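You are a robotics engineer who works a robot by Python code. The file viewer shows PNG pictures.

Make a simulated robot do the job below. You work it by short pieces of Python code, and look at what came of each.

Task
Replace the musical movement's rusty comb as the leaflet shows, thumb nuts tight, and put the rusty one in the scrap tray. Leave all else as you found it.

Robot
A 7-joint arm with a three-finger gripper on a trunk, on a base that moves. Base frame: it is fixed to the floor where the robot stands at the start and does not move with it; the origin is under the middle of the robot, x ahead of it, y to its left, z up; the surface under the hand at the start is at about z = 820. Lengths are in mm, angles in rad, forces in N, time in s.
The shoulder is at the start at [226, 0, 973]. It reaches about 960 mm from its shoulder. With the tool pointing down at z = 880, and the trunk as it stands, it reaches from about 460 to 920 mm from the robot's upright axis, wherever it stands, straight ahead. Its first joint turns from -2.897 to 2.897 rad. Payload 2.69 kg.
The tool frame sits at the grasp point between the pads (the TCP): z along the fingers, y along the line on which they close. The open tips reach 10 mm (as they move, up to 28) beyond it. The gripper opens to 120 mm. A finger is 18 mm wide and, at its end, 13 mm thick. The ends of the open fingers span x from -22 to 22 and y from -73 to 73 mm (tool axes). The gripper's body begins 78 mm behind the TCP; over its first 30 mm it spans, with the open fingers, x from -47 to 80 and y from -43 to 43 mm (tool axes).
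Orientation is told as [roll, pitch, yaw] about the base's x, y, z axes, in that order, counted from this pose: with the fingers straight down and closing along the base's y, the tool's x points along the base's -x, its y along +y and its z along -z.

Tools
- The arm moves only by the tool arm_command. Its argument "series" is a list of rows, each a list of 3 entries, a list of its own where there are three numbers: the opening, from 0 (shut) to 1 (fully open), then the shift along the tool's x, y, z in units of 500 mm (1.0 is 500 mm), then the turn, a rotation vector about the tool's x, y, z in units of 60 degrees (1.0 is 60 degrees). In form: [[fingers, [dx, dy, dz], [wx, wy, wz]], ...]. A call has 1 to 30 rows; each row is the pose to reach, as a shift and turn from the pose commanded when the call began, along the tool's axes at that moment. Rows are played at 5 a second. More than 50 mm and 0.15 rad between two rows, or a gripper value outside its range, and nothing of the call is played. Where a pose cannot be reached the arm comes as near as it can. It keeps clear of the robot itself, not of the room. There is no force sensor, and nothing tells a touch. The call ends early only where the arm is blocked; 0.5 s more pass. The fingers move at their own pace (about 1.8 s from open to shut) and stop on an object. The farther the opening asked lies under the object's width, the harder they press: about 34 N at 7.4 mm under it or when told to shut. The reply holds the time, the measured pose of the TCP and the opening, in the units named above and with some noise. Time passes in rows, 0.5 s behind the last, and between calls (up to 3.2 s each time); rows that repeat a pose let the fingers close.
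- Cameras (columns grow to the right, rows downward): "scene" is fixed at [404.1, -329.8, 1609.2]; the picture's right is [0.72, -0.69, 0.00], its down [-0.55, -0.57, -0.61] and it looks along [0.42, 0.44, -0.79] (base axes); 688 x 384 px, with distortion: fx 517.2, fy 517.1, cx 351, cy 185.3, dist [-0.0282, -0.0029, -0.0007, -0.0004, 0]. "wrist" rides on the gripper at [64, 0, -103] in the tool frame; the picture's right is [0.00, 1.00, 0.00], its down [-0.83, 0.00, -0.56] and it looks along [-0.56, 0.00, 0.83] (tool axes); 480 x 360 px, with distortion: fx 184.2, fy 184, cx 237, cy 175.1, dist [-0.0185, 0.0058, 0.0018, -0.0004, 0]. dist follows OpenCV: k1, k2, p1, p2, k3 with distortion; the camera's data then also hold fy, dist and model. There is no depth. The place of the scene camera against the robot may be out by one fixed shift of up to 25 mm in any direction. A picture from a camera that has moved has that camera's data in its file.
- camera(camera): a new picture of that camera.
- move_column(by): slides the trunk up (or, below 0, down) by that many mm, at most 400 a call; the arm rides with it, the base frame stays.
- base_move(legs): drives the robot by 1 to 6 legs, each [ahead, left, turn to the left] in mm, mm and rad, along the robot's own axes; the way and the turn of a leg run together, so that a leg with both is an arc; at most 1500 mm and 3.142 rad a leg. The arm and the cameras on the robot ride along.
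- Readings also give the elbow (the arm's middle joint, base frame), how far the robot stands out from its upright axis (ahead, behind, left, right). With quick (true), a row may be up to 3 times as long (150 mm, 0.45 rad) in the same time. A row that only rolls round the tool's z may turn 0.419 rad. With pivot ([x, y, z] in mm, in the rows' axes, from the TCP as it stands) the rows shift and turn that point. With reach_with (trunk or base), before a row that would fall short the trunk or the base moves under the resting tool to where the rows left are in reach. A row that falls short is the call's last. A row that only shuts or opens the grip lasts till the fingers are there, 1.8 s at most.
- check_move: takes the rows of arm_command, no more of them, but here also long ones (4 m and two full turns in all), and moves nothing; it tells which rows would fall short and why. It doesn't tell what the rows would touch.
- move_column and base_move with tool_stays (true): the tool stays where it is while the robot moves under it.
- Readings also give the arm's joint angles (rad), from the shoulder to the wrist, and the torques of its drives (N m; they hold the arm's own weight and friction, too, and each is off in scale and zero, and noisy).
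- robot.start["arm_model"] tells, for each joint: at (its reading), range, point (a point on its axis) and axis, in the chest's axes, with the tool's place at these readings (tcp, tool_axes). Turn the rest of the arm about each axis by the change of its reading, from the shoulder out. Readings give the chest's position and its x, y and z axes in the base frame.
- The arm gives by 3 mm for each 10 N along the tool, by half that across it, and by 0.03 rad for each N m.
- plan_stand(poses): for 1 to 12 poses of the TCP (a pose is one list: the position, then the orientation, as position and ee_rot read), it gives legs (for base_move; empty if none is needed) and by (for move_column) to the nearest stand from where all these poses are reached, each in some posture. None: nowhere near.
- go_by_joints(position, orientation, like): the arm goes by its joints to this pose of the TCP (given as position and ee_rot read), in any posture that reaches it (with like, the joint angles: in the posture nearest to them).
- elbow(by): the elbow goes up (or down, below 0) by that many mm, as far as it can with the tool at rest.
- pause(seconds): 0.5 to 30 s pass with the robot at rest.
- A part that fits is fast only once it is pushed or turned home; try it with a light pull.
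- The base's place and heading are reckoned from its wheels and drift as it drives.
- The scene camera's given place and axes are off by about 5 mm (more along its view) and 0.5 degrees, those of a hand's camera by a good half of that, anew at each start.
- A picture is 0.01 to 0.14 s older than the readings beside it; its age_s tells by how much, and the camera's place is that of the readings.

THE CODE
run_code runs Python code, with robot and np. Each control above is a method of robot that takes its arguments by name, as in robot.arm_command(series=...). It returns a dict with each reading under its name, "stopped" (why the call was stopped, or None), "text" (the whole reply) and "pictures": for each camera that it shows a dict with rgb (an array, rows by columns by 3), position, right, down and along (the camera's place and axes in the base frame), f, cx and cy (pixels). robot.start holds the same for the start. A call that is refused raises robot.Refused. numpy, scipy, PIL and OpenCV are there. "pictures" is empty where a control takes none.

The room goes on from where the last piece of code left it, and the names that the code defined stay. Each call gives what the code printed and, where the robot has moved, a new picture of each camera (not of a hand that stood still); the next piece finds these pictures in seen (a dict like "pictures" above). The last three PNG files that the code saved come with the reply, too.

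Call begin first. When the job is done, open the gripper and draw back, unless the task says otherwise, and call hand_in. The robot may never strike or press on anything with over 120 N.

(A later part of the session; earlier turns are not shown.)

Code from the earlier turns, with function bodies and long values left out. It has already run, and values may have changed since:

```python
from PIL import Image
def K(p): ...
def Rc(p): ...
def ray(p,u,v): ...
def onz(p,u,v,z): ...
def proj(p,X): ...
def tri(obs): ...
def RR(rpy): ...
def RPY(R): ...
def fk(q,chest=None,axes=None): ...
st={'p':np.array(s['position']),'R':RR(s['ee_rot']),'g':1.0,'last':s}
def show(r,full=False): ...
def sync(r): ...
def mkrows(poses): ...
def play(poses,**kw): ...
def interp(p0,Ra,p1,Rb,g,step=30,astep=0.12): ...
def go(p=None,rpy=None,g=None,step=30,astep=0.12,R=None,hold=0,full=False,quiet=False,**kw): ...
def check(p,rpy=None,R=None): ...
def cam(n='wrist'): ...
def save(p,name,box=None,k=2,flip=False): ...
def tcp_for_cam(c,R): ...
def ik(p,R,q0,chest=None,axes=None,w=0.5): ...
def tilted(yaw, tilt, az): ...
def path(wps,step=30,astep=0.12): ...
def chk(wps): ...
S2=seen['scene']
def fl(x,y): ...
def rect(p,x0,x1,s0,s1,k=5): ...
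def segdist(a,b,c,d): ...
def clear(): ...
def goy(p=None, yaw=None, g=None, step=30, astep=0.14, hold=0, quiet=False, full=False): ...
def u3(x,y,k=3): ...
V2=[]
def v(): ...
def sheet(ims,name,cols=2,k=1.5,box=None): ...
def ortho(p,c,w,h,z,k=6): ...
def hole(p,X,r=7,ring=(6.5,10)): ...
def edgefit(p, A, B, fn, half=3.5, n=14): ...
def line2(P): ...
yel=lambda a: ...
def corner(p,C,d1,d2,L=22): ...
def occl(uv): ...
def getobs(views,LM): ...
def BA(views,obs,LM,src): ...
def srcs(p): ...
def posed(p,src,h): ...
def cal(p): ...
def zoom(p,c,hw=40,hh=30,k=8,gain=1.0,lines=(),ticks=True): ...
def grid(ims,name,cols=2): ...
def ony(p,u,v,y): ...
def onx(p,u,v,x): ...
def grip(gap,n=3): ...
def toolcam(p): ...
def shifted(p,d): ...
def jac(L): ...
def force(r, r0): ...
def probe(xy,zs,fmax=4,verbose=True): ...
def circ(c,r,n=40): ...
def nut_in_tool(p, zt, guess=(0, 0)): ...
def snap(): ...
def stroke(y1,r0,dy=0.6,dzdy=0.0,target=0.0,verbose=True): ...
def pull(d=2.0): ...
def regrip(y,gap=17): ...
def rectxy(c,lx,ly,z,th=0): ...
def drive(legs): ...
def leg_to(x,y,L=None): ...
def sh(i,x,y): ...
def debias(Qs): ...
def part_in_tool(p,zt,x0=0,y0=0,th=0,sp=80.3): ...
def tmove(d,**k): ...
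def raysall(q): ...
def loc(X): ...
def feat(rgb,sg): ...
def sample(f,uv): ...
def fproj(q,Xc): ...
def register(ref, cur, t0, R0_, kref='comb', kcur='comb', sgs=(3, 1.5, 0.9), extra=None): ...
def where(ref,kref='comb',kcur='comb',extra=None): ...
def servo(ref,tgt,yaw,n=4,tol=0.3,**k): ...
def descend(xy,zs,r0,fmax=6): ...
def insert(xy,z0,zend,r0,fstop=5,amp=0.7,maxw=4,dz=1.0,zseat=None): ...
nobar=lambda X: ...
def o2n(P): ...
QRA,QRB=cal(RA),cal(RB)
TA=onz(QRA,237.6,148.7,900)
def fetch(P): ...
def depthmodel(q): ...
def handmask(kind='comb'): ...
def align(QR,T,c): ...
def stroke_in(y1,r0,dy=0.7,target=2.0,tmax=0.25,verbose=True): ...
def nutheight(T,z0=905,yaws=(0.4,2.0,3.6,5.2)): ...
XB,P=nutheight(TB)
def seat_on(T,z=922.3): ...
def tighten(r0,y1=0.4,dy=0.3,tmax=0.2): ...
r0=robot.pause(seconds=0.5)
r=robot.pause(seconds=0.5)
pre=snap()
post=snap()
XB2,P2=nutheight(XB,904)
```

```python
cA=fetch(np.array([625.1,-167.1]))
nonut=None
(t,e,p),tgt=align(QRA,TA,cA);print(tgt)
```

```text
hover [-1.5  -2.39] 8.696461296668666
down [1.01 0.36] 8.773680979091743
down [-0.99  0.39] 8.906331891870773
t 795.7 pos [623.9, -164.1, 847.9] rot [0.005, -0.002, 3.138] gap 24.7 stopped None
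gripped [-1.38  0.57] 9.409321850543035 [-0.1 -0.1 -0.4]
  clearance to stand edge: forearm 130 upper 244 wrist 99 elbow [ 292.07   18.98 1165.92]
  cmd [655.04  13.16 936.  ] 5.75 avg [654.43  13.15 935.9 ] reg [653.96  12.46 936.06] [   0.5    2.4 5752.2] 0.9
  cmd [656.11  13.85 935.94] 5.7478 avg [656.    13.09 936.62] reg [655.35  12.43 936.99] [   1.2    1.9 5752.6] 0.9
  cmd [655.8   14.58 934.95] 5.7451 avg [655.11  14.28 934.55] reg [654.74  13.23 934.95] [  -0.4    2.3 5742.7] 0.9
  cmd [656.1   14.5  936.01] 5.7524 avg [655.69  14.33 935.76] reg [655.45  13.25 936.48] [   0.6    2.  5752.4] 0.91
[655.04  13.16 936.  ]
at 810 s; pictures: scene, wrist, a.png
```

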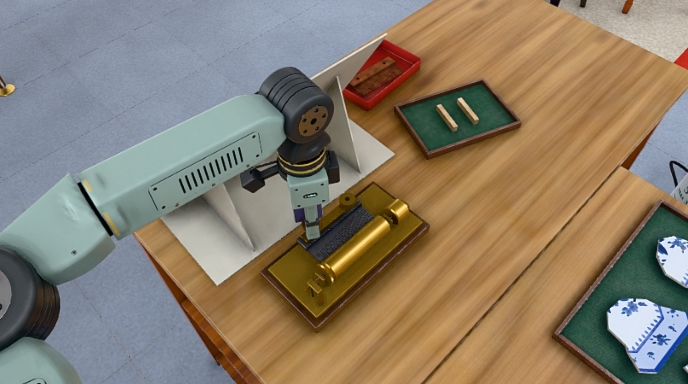

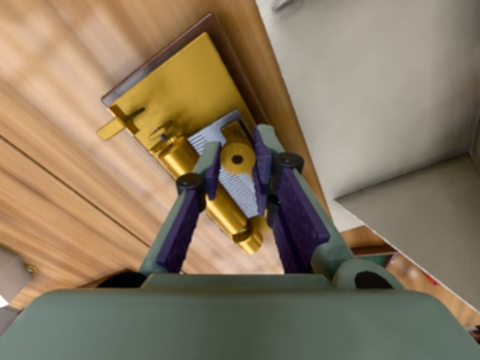

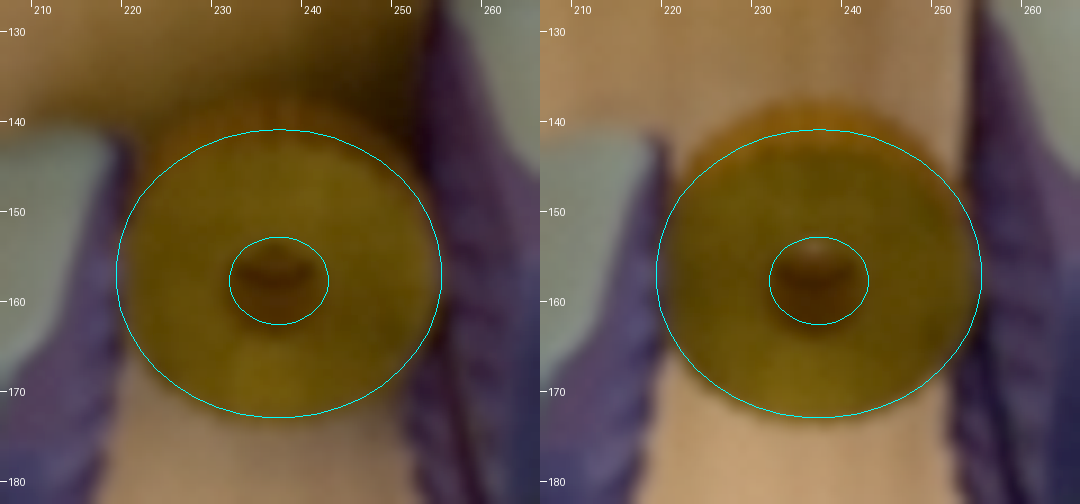

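```python
c,d=nut_in_tool(p,17.0);print(c,d)
off=-(st['R']@[c[0],c[1],0]);tgt=np.array([TA[0]+off[0],TA[1]+off[1],936]);print(tgt)
t,e,p=servo(QRA,tgt,5.75,n=2,tol=0.45,kref='nut',kcur='nut')
r0=robot.pause(seconds=0.5);xy=st['p'][:2].copy()
ok=descend(xy,np.arange(935,919,-1.0),r0,fmax=3.5)
t,e,p=where(QRA,'nut','nut');print(nut_in_tool(p,17.0))
```

```text
[-0.67 -0.36] 8.334261067053555
[656.12  13.59 936.  ]
  cmd [656.1   14.5  936.01] 5.7524 avg [655.69  14.3  935.76] reg [655.5   13.22 936.49] [   0.7    2.1 5752.5] 0.91
  cmd [656.72  14.87 935.51] 5.7499 avg [656.46  13.57 935.79] reg [656.18  12.44 936.44] [   1.2    1.5 5752.8] 0.9
  cmd [656.66  16.02 935.07] 5.7472 avg [656.67  15.15 935.42] reg [656.09  14.04 936.06] [   0.9    0.7 5753.7] 0.91
935.0 [657.1, 15.5, 936.4] [0.001, 0.0, -0.531] F [-0.2  0.3  0.4] 24.7
934.0 [657.3, 16.0, 934.2] [0.001, 0.0, -0.531] F [-0.3 -0.1  0.4] 24.7
933.0 [655.8, 14.5, 933.0] [0.0, 0.001, -0.533] F [-0.1 -0.   0.9] 24.7
932.0 [656.2, 16.0, 933.2] [0.001, -0.001, -0.532] F [-0.3 -0.1  0.7] 24.7
931.0 [656.9, 16.9, 930.3] [0.001, 0.001, -0.533] F [-0.3 -0.1  1.3] 24.7
930.0 [656.8, 16.9, 930.1] [0.001, 0.001, -0.533] F [-0.7 -0.   3.7] 24.7
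  cmd [656.66  16.02 930.  ] 5.7472 avg [656.61  16.74 929.95] reg [656.33  15.55 930.54] [   0.6   -0.2 5753.6] 0.87
(array([-0.67, -0.35]), np.float64(8.338063897703213))
at 816 s; pictures: scene, wrist
```

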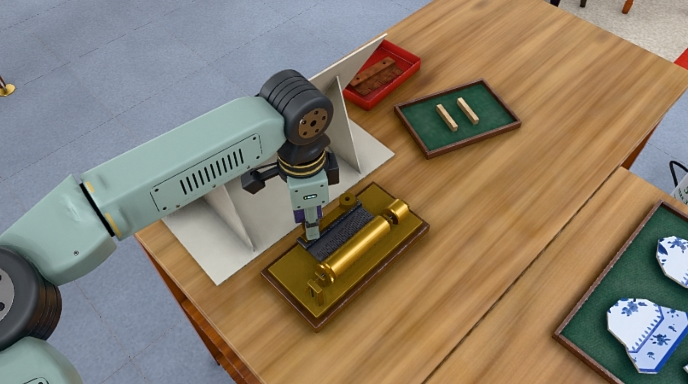

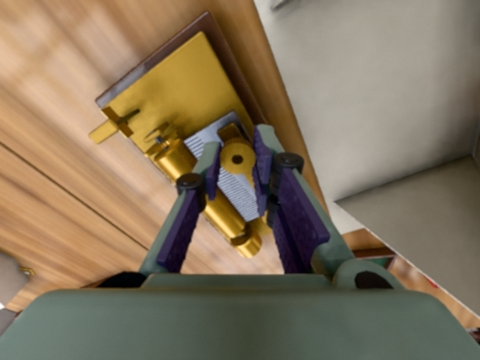

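```python
goy([xy[0],xy[1],932.5],quiet=True);xy=np.array([656.5,14.5]);goy([xy[0],xy[1],932.5],quiet=True)
t,e,p=where(QRA,'nut','nut')
ok=descend(xy,np.arange(931.5,919,-1.0),r0,fmax=3.5)
t,e,p=where(QRA,'nut','nut');print(nut_in_tool(p,17.0))
```

```text
cmd [656.5  14.5 932.5] 5.7472 avg [655.88  14.66 931.85] reg [655.6   14.01 932.17] [  -0.2    0.7 5753.2] 0.9
931.5 [656.2, 13.9, 931.7] [0.0, 0.001, -0.535] F [ 0.5  0.  -0.7] 24.7
930.5 [655.6, 15.1, 930.4] [0.001, 0.0, -0.531] F [-0.4 -0.2  1. ] 24.7
929.5 [655.6, 15.0, 930.3] [0.001, 0.0, -0.531] F [ 0.1 -0.1  0.7] 24.7
928.5 [655.8, 13.3, 929.6] [0.001, 0.0, -0.531] F [-0.3 -0.1  1.1] 24.7
927.5 [656.5, 13.4, 927.6] [0.001, -0.002, -0.534] F [ 1.  -0.6  1.2] 24.7
926.5 [655.6, 14.6, 928.9] [0.0, 0.0, -0.533] F [ 1.3  0.1 -0.2] 24.7
925.5 [655.6, 14.3, 926.4] [0.002, -0.002, -0.533] F [1.6 0.2 1.1] 24.7
924.5 [656.1, 13.3, 925.2] [0.0, 0.001, -0.534] F [ 0.8  0.1 -0.1] 24.7
923.5 [656.1, 13.3, 925.2] [0.0, -0.001, -0.534] F [ 1.9 -1.2  0.4] 24.7
922.5 [656.1, 13.3, 925.2] [0.0, -0.001, -0.534] F [ 1.9 -1.8  3.6] 24.7
  cmd [656.5  14.5 922.5] 5.7472 avg [656.46  13.64 923.82] reg [656.09  13.51 924.26] [   0.4   -2.2 5753. ] 0.83
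(array([-0.56, -0.37]), np.float64(8.3933687569053))
at 823 s; pictures: scene, wrist
```

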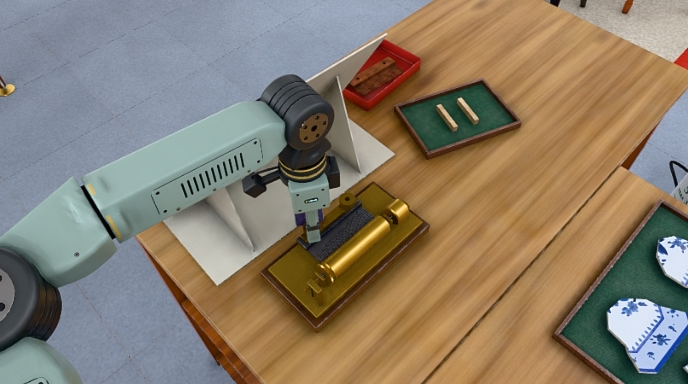

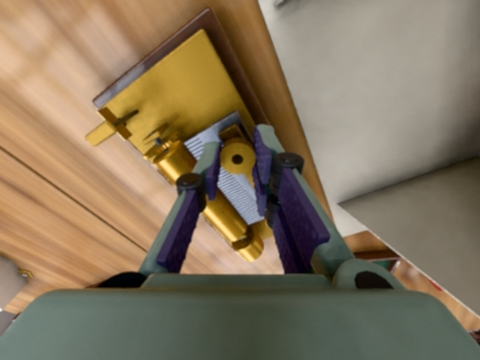

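```python
axis=st['p']+st['R']@[-0.6,0,0]+[0.25,-0.3,0];z=922.6
for y in np.linspace(st['yaw'],0.4,9)[1:]:
    z-=0.09;pp=axis-RR([0,0,y])@[-0.6,0,0];pp[2]=z
    r=goy(pp,y,quiet=True);F=force(r,r0);print(round(y,2),round(z,2),r['position'],r['finger_gap'],F.round(1),r['joint torques'][6])
    z+=np.clip((F[2]-2.5)/3.3*.4,-.4,.4)
    if r['stopped'] or np.abs(F).max()>20: break
clear();Fz,dz,p0=pull(3);goy(p0,quiet=True)
```

```text
5.08 922.51 [656.1, 13.3, 925.0] 24.7 [-0.7 -2.1  2.9] 0.04
4.41 922.47 [656.0, 13.2, 924.9] 24.7 [-3.1 -0.4  4.2] 0.04
3.74 922.58 [655.9, 13.3, 924.8] 24.7 [-2.4 -0.6  3.9] 0.02
3.07 922.66 [655.9, 13.3, 924.7] 24.7 [-3.5  0.3  2. ] 0.06
2.41 922.51 [655.7, 14.3, 923.8] 24.7 [-2.6 -0.9  2.2] 0.01
1.74 922.39 [655.8, 14.4, 923.7] 24.7 [-2.  -1.8  1.7] 0.02
1.07 922.19 [655.8, 14.4, 923.6] 24.7 [-0.   3.7  4. ] 0.02
0.4 922.28 [655.9, 14.3, 923.4] 24.7 [0.6 1.6 3.9] 0.04
  clearance to stand edge: forearm 96 upper 211 wrist 97 elbow [ 303.61   41.14 1084.45]
pull: F [-2.   1.3 -6.1] dz 0.1
at 835 s; pictures: scene, wrist
```

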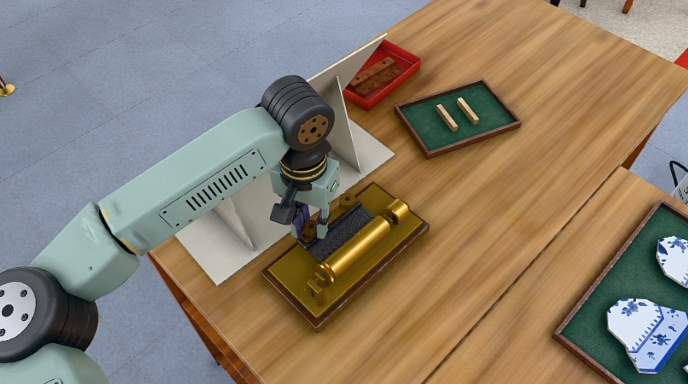

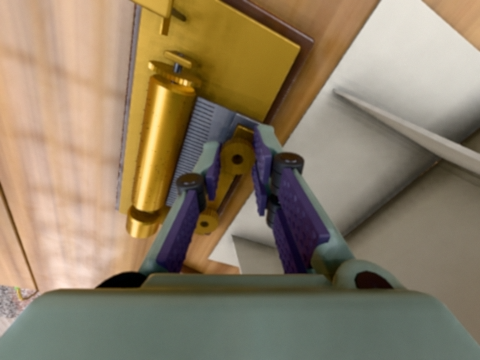

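```python
print(axis)
AX=np.array([656.7,13.7]);tot=5.35;stop=False
for k in range(3):
    z=924.3-0.75*k
    play([(st['p'],st['R'],42/120)]*2);goy([AX[0],AX[1],z],5.75,astep=0.35,quiet=True)
    r0=robot.pause(seconds=0.5);play([(st['p'],st['R'],17/120)]*3);p=snap();r=st['last'];print('grip',r['finger_gap'],r['position'],force(r,r0).round(1),nut_in_tool(p,17.7)[0])
    for y in np.linspace(5.75,0.4,7)[1:]:
        z-=0.125;tot+=st['yaw']-y;r=goy([AX[0],AX[1],z],y,quiet=True);F=force(r,r0);t7=r['joint torques'][6];print(round(y,2),round(z,2),r['position'],r['finger_gap'],F.round(1),t7)
        if r['stopped'] or np.abs(F).max()>20 or t7>0.2: stop=True;break
    if stop: break
print(tot)
```

```text
[657.27  13.89 922.5 ]
grip 25.0 [655.7, 12.4, 923.9] [ 0.4  0.2 -0.6] [-0.73  0.18]
4.86 924.17 [655.3, 13.2, 924.5] 25.0 [-2.6 -1.6 -3.7] 0.05
3.97 924.05 [655.3, 13.7, 924.3] 25.0 [ 0.1  1.5 -1.1] 0.0
3.08 923.92 [655.9, 13.9, 923.5] 25.0 [-1.8  5.2 -1.3] 0.05
2.18 923.8 [656.3, 13.9, 923.3] 25.0 [ 0.2  4.4 -3.7] 0.03
1.29 923.67 [657.2, 14.0, 923.5] 25.0 [ 0.4  0.6 -7.3] -0.03
0.4 923.55 [657.1, 13.7, 923.3] 25.0 [-0.   0.6 -4.6] 0.06
grip 24.9 [656.9, 13.9, 923.3] [-2.1 -2.2 -0.5] [-0.58  0.5 ]
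4.86 923.42 [656.4, 14.2, 923.1] 24.9 [-3.9 -0.2 -2.9] 0.02
3.97 923.3 [656.8, 14.1, 923.4] 24.9 [-2.1  2.1 -3.2] 0.04
3.08 923.17 [657.3, 14.5, 923.1] 24.9 [-2.8  2.7 -1.2] 0.07
2.18 923.05 [655.3, 15.1, 923.2] 24.9 [ 0.4  4.3 -3.6] 0.01
1.29 922.92 [656.5, 13.9, 922.6] 24.9 [ 2.2  3.5 -1.4] 0.07
0.4 922.8 [656.3, 13.4, 922.4] 24.9 [ 0.1  0.9 -7. ] -0.06
grip 25.7 [655.8, 13.1, 923.0] [-0.2 -0.4 -0.3] [0.2  0.42]
4.86 922.67 [656.3, 12.6, 921.8] 25.7 [-2.6 -1.2 -0.9] 0.01
3.97 922.55 [655.4, 13.9, 922.8] 25.7 [-3.3  0.  -1.3] 0.04
3.08 922.42 [655.7, 15.3, 921.5] 25.7 [-4.   3.5 -1.3] 0.07
2.18 922.3 [656.8, 15.0, 922.3] 25.7 [ 0.9  3.9 -1.9] 0.04
1.29 922.17 [658.0, 14.6, 921.2] 25.7 [ 2.1  3.1 -1.6] 0.04
0.4 922.05 [656.8, 13.8, 921.3] 25.7 [ 2.9  3.3 -4. ] 0.02
21.399999999999988
at 891 s; pictures: scene, wrist
```

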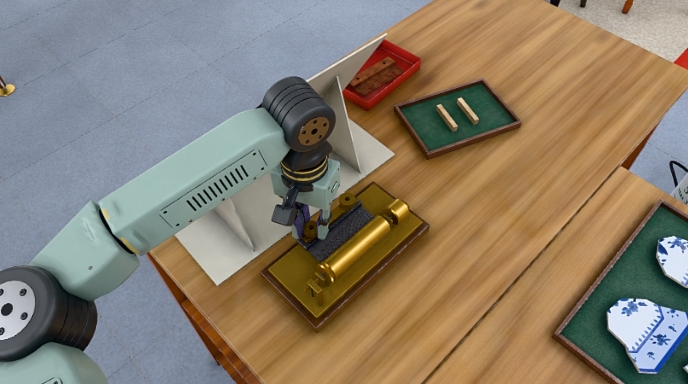

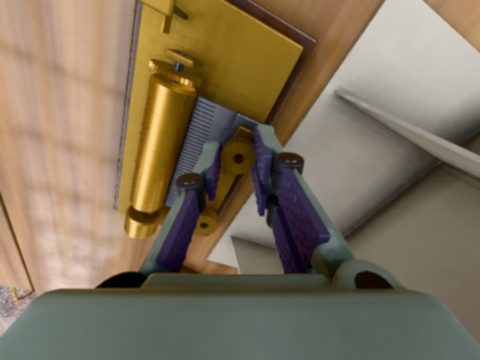

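```python
def fine(AXY,z,tmax,y1=0.4,dy=0.3,dzdy=0.12):
    play([(st['p'],st['R'],42/120)]*2);goy([AXY[0],AXY[1],z],5.75,astep=0.35,quiet=True)
    r0=robot.pause(seconds=0.5);play([(st['p'],st['R'],0)]*3);p=snap();r=st['last'];print('grip',r['finger_gap'],r['position'],force(r,r0).round(1),nut_in_tool(p,17.7)[0])
    while st['yaw']-dy>y1-1e-6:
        y=st['yaw']-dy;z-=dzdy*dy;r=goy([AXY[0],AXY[1],z],y,astep=0.1,quiet=True);F=force(r,r0);lag=((r['ee_rot'][2]-y+np.pi)%(2*np.pi)-np.pi);t7=r['joint torques'][6]
        print(round(y,2),r['position'],'lag',round(lag,3),r['finger_gap'],'F',F.round(1),'t7',t7)
        if r['stopped'] or abs(t7)>tmax or np.abs(F).max()>20: return True
    return False
done=fine(AX,922,0.38)
```

```text
grip 25.6 [656.2, 13.7, 921.6] [-0.5  2.6 -0.6] [-0.45  0.12]
5.45 [656.0, 13.6, 921.6] lag -0.001 25.6 F [-2.2  1.7 -3.3] t7 0.06
5.15 [655.8, 13.6, 921.5] lag -0.001 25.6 F [-0.6  0.3 -6.3] t7 -0.04
4.85 [655.7, 13.1, 921.1] lag -0.004 25.6 F [-2.3 -1.6 -8.2] t7 0.06
4.55 [655.6, 13.4, 921.0] lag -0.003 25.6 F [-3.  -1.8 -8.1] t7 0.02
4.25 [655.5, 13.5, 920.9] lag -0.004 25.6 F [-3.4  1.5 -6.6] t7 0.05
3.95 [656.2, 13.9, 921.0] lag -0.003 25.6 F [-1.2  0.5 -8.7] t7 0.06
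3.65 [656.4, 14.2, 920.9] lag -0.001 25.1 F [-2.8  0.6 -7.1] t7 0.07
3.35 [656.6, 14.2, 920.8] lag -0.001 25.1 F [-2.4  2.3 -6.8] t7 0.08
3.05 [655.7, 14.7, 920.5] lag -0.004 25.1 F [ 1.1  3.6 -9.3] t7 -0.01
2.75 [655.9, 14.7, 920.4] lag -0.002 25.1 F [ -1.    4.1 -11.3] t7 0.03
2.45 [656.0, 14.5, 920.4] lag -0.0 25.1 F [-0.8  4.4 -9.5] t7 0.08
2.15 [656.2, 14.3, 920.3] lag -0.002 25.1 F [-0.3  4.1 -9.3] t7 0.05
1.85 [656.7, 13.4, 920.4] lag 0.005 25.1 F [-0.4  4.2 -9.1] t7 0.12
1.55 [656.7, 13.1, 920.4] lag -0.001 25.1 F [-2.9  2.6 -9.2] t7 0.14
1.25 [656.6, 12.9, 920.3] lag 0.003 25.1 F [ -1.3   1.2 -11.7] t7 0.16
0.95 [656.8, 13.2, 920.7] lag -0.0 25.1 F [ -1.6   0.8 -12.9] t7 0.17
0.65 [656.6, 13.1, 920.7] lag 0.006 25.1 F [ -3.9   1.3 -12.2] t7 0.19
at 916 s; pictures: scene, wrist
```

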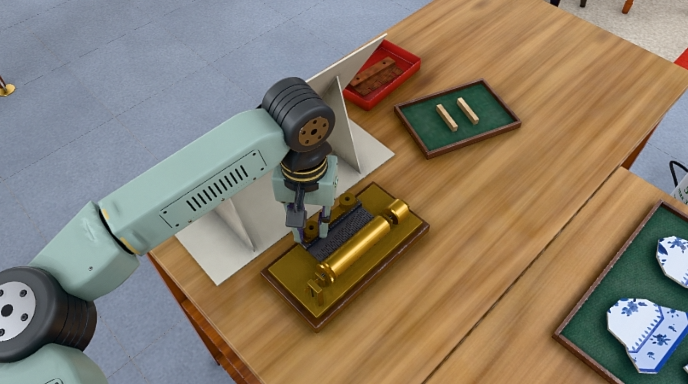

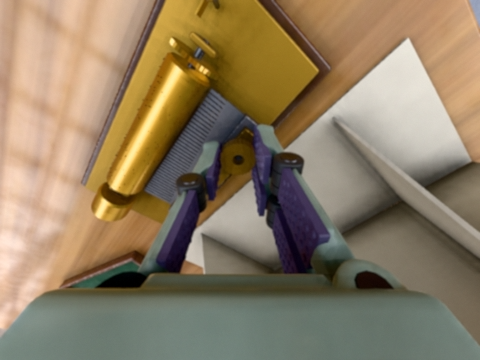

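```python
done=fine(AX+[-0.1,-0.1],921.6,0.42,y1=2.3,dy=0.2,dzdy=0.25)
```

```text
grip 25.7 [657.2, 12.9, 922.7] [-0.4 -0.   0.2] [1.57 0.26]
5.55 [656.5, 13.0, 922.7] lag 0.0 25.7 F [ 0.8 -2.1 -2.8] t7 0.21
5.35 [656.6, 14.2, 922.5] lag 0.004 25.4 F [-1.9 -2.4 -2.8] t7 0.26
5.15 [656.4, 14.5, 922.4] lag 0.005 25.4 F [-2.3 -2.2 -2.2] t7 0.27
4.95 [656.0, 14.3, 921.8] lag 0.009 25.4 F [-2.4  1.6 -1.5] t7 0.24
4.75 [656.0, 15.5, 921.4] lag 0.002 25.4 F [-1.9  2.  -2.6] t7 0.25
4.55 [656.3, 15.4, 921.5] lag 0.008 25.4 F [-0.4  3.6 -3.5] t7 0.3
4.35 [656.5, 15.2, 921.5] lag 0.009 25.4 F [-1.   3.4 -1.5] t7 0.31
4.15 [656.2, 14.4, 921.6] lag 0.011 25.4 F [-0.6  4.1 -3.1] t7 0.36
3.95 [656.5, 14.2, 921.6] lag 0.009 24.6 F [-0.3  3.8 -1.8] t7 0.36
3.75 [656.6, 13.9, 921.6] lag 0.011 25.2 F [ 1.5  5.3 -1.5] t7 0.38
3.55 [657.5, 15.6, 922.2] lag 0.011 25.2 F [ 1.8  5.5 -1.4] t7 0.41
3.35 [657.7, 15.4, 922.2] lag 0.016 25.2 F [ 0.7  4.1 -1.9] t7 0.43
at 935 s; pictures: scene, wrist
```

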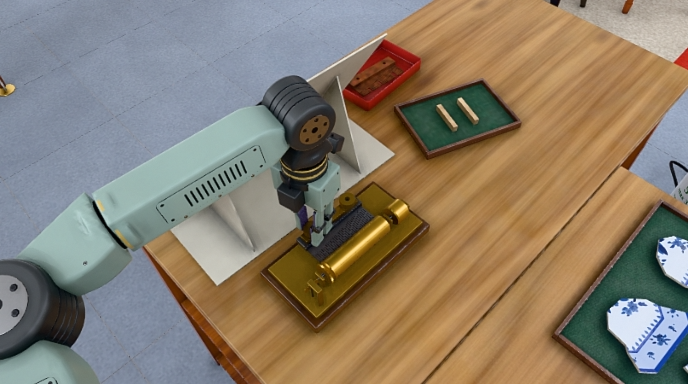

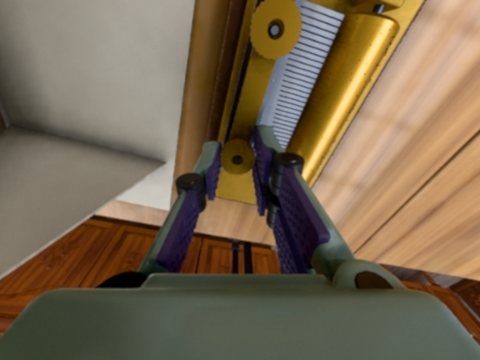

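```python
goy(None,st['yaw']+0.012,quiet=True)
play([(st['p'],st['R'],44/120)]*2)
XA,PA=nutheight(AX,904,yaws=(0.6,2.0,3.4))
goy([*st['p'][:2],945],quiet=True);goy([XB[0],XB[1],945],np.pi,quiet=True);goy([XB[0],XB[1],922],step=5,quiet=True)
r0=robot.pause(seconds=0.5);play([(st['p'],st['R'],0)]*3);r=robot.pause(seconds=0.5);print('grip',r['finger_gap'],force(r,r0).round(1),r['joint torques'][6])
tighten(r0,y1=np.pi-0.16,dy=0.05,tmax=0.36)
goy(None,st['yaw']+0.012,quiet=True);play([(st['p'],st['R'],44/120)]*2);goy([XB[0],XB[1],945],step=6)
```

```text
nut top [656.67  14.18 902.76] [[0.6, -0.5], [0.6, 0.1], [0.6, 0.4]]
grip 25.1 [0.6 2.7 0.1] 0.13
3.09 [737.9, 13.4, 923.4] lag 0.005 25.1 F [-1.8  2.7  0.5] t7 0.16
3.04 [737.7, 13.3, 922.7] lag 0.004 25.1 F [0.1 1.4 0.5] t7 0.25
2.99 [737.7, 13.0, 922.7] lag 0.008 25.1 F [2.5 1.5 0.4] t7 0.26
t 954.4 pos [736.9, 13.8, 947.5] rot [-0.004, 0.0, 2.998] gap 43.8 stopped None
at 954 s; pictures: scene, wrist
```

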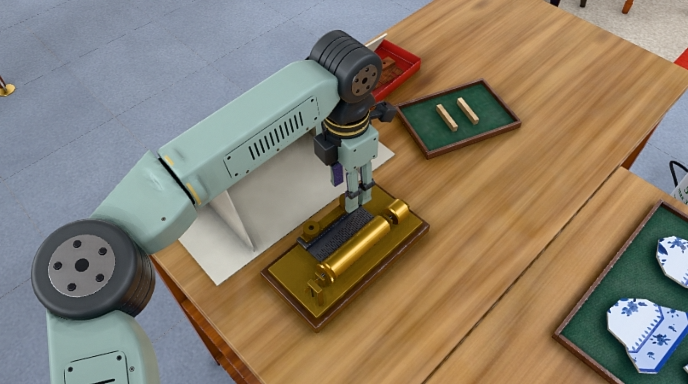

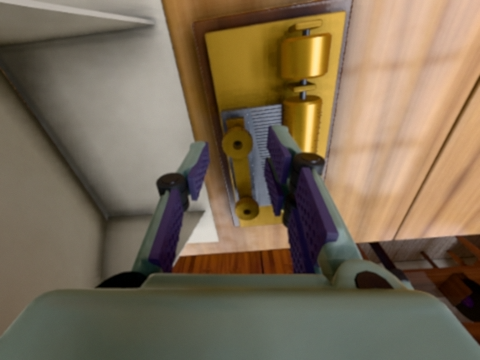

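```python
goy([XB[0],XB[1],940],4.2,quiet=True);goy([XB[0]-0.3,XB[1],922],step=5,quiet=True)
r0=robot.pause(seconds=0.5);play([(st['p'],st['R'],0)]*3);r=robot.pause(seconds=0.5);print('grip',r['finger_gap'],force(r,r0).round(1),r['joint torques'][6])
tighten(r0,y1=3.0,dy=0.1,tmax=0.39)
goy(None,st['yaw']+0.012,quiet=True);play([(st['p'],st['R'],44/120)]*2);goy([XB[0],XB[1],945],step=6)
```

```text
grip 25.8 [-3.   0.8 -0.3] -0.04
4.1 [736.1, 13.1, 923.2] lag 0.012 25.0 F [-2.1  2.9 -0. ] t7 0.23
4.0 [736.3, 13.2, 923.2] lag 0.008 25.0 F [-0.4  4.3 -0.4] t7 0.27
3.9 [735.8, 15.0, 924.0] lag 0.01 25.0 F [2.7 5.9 0.1] t7 0.25
3.8 [737.7, 14.3, 924.2] lag 0.012 25.0 F [ 2.7  3.2 -0. ] t7 0.19
3.7 [737.9, 14.0, 924.2] lag 0.015 25.0 F [ 4.4  4.3 -0.6] t7 0.34
3.6 [738.0, 14.0, 924.2] lag 0.014 25.0 F [6.  3.7 1.3] t7 0.37
3.5 [738.1, 13.9, 924.2] lag 0.016 25.0 F [5.3 3.6 1.6] t7 0.38
3.4 [738.1, 13.8, 924.1] lag 0.014 25.0 F [5.5 3.  0.2] t7 0.39
3.3 [737.0, 12.8, 923.1] lag 0.015 25.0 F [ 7.6  2.1 -0.3] t7 0.44
t 968.0 pos [735.5, 13.0, 945.9] rot [-0.003, -0.005, -2.972] gap 44.7 stopped None
at 968 s; pictures: scene, wrist
```

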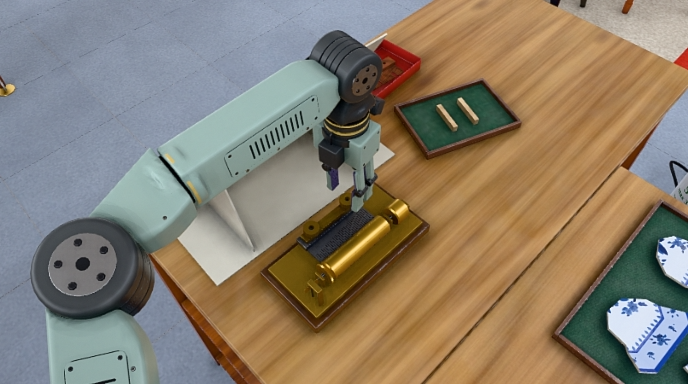

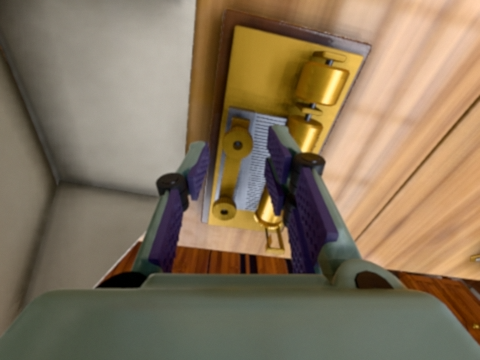

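```python
goy(o2n([700,20,950]),np.pi,g=1.0,quiet=True);goy(o2n([700,0,940]),4.712-0.03,quiet=True);Fa=snap()
goy(o2n([700,10,945]),np.pi/2-0.03,quiet=True)
go(o2n([700,10,945]),R=tilted(np.pi/2-0.03,0.35,np.pi/2-0.03),quiet=True);Fb=snap()
go(o2n([700,0,960]),R=RR([0,0,np.pi/2-0.03]),quiet=True)
grid([zoom(V2[9],(237,115),100,55,4,1.2),zoom(Fa,(237,115),100,55,4,1.2),zoom(V2[5],(240,115),100,55,4,1.2),zoom(Fb,(240,115),100,55,4,1.2)],'a.png',2)
goy([640,-200,1020],np.pi,quiet=True)
chk([([430,-560,1050],RR([0,0,np.pi]))])
goy([520,-330,1060],quiet=True);r=goy([430,-560,1050],full=True)
SF=cam('scene')
d=np.abs(SF['rgb'].astype(int)-S2['rgb'].astype(int)).sum(2).clip(0,255).astype(np.uint8)
Image.fromarray(d).resize((1376,768)).save('b.png');save(SF,'c.png',box=(130,20,540,345),k=3)
```

```text
every row is in reach
t 987.6 pos [429.0, -559.1, 1050.5] rot [-0.005, -0.001, -3.141] gap 119.9 stopped None
 q [-0.367, 2.019, 1.044, 2.107, 0.908, 1.744, -1.918] tau [-1.55, 9.63, -7.7, -5.01, 0.08, -0.11, 0.07] elbow [521.9, -222.6, 1201.7] trunk [-608.0, 5.0] base [-10.1, -305.7, 0.001]
at 988 s; pictures: scene, wrist, a.png, b.png, c.png
```

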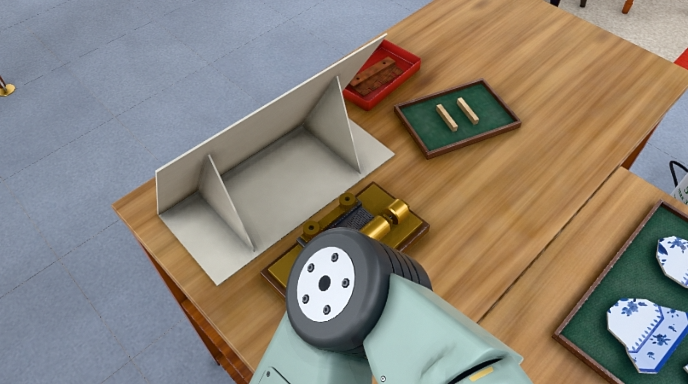

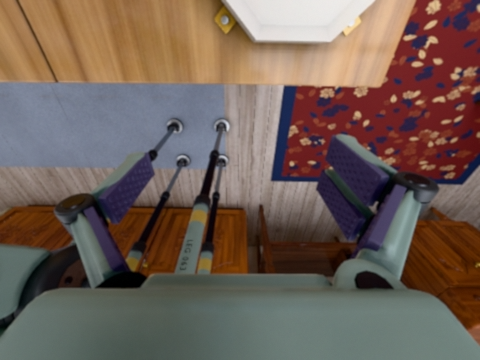

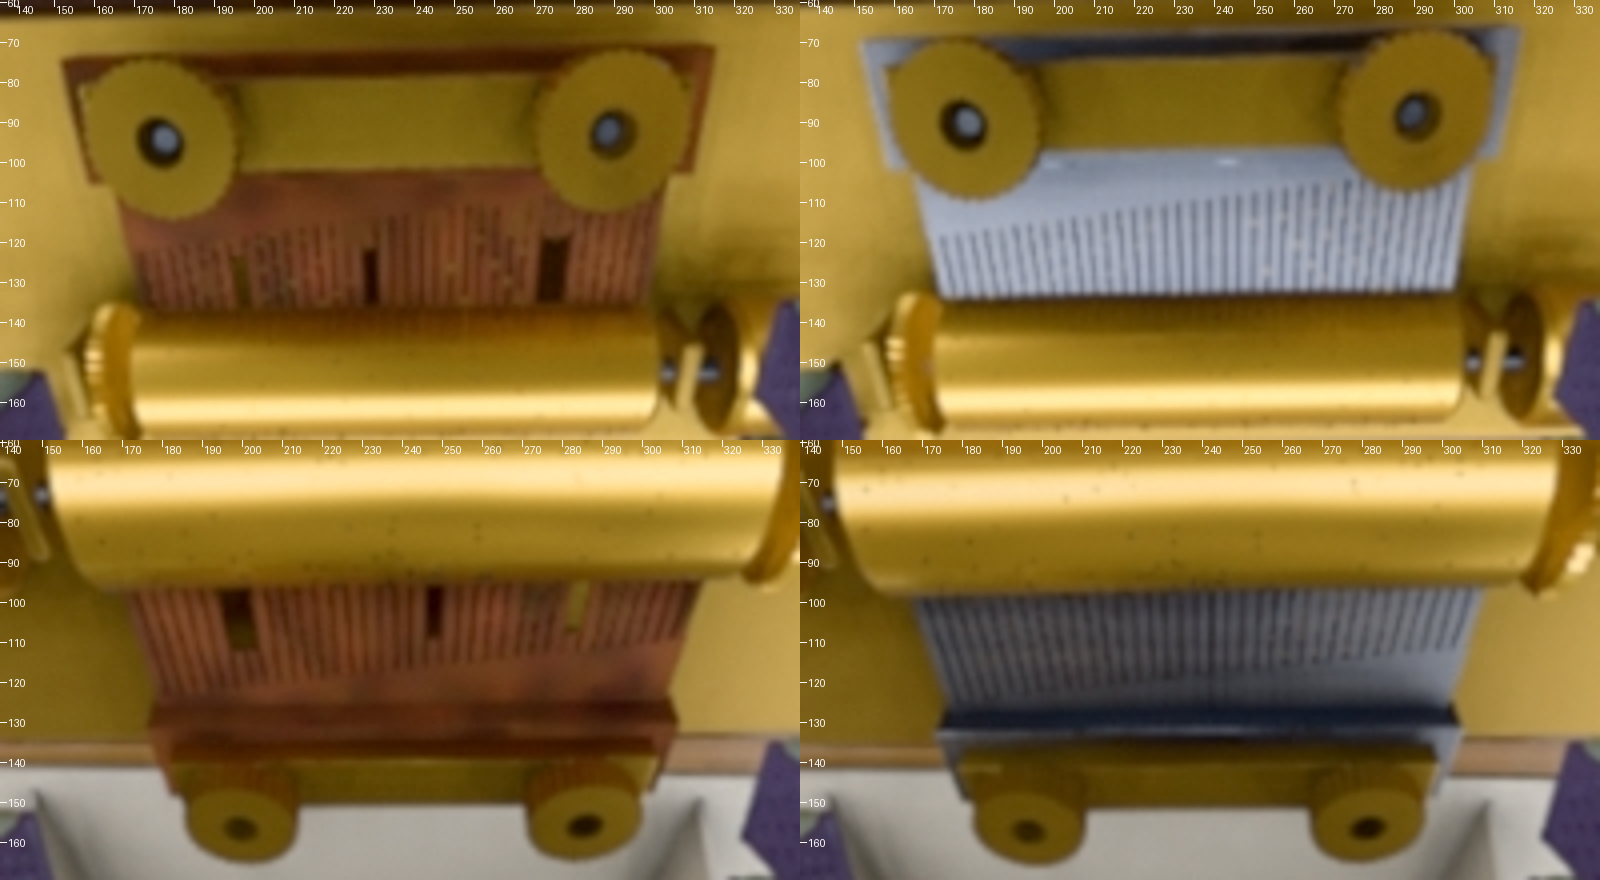

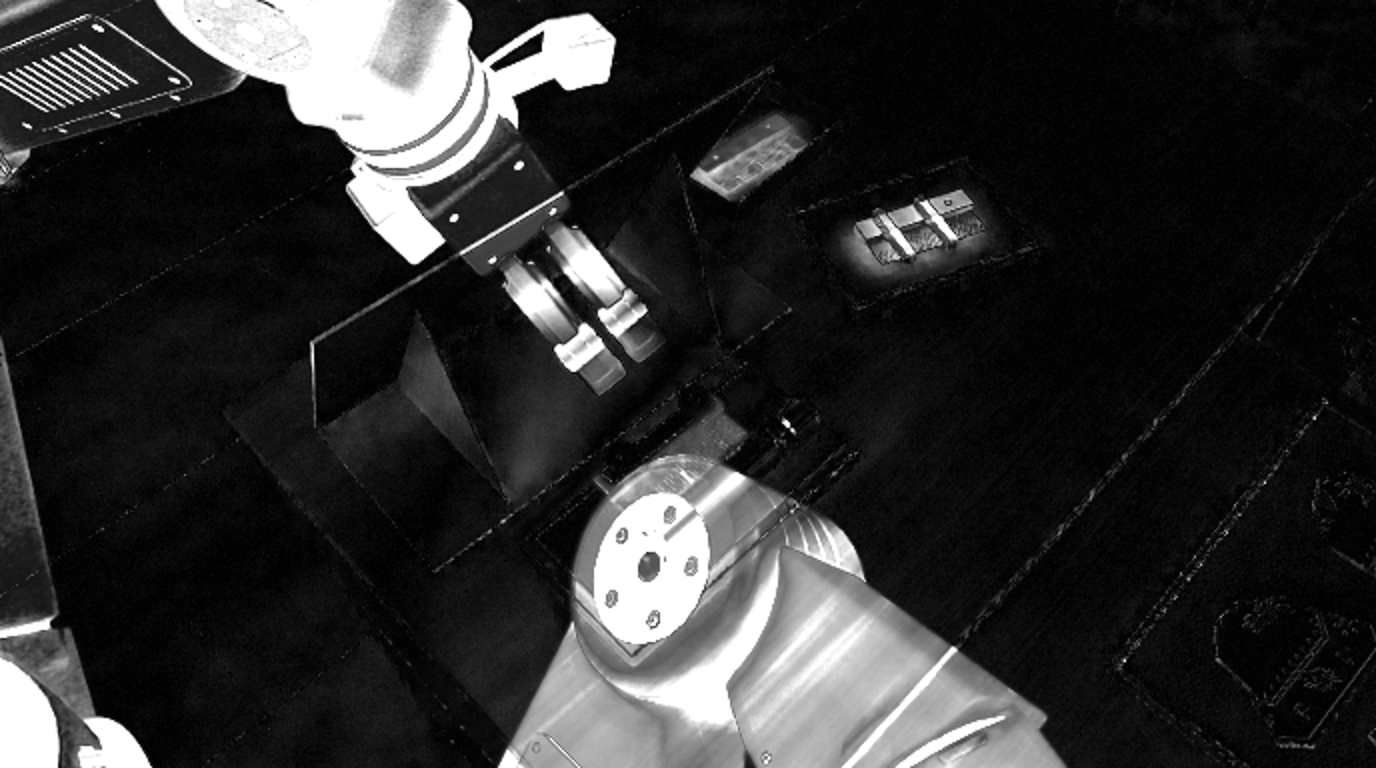

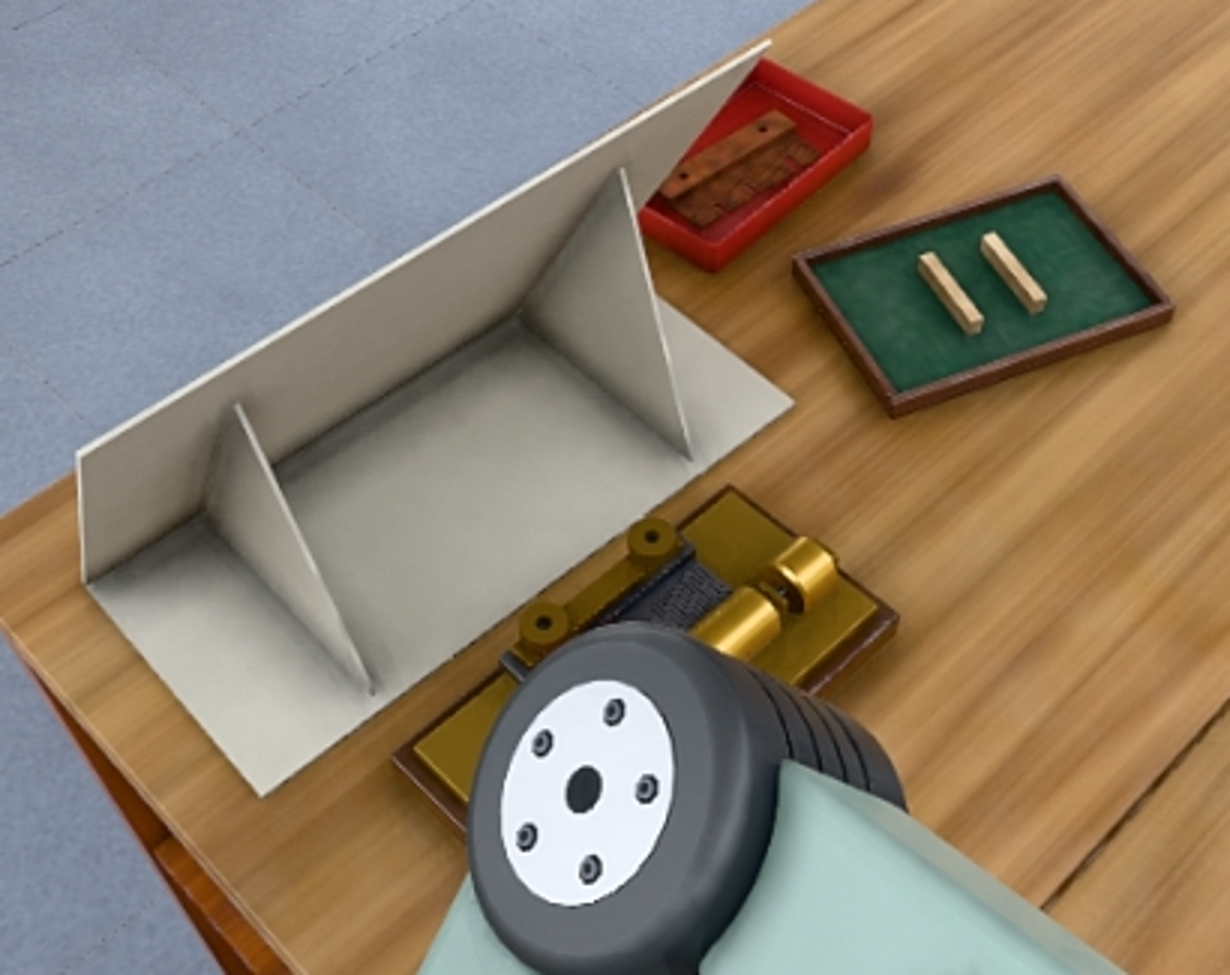

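Request:
hand_in()

```text
Handed in.
```

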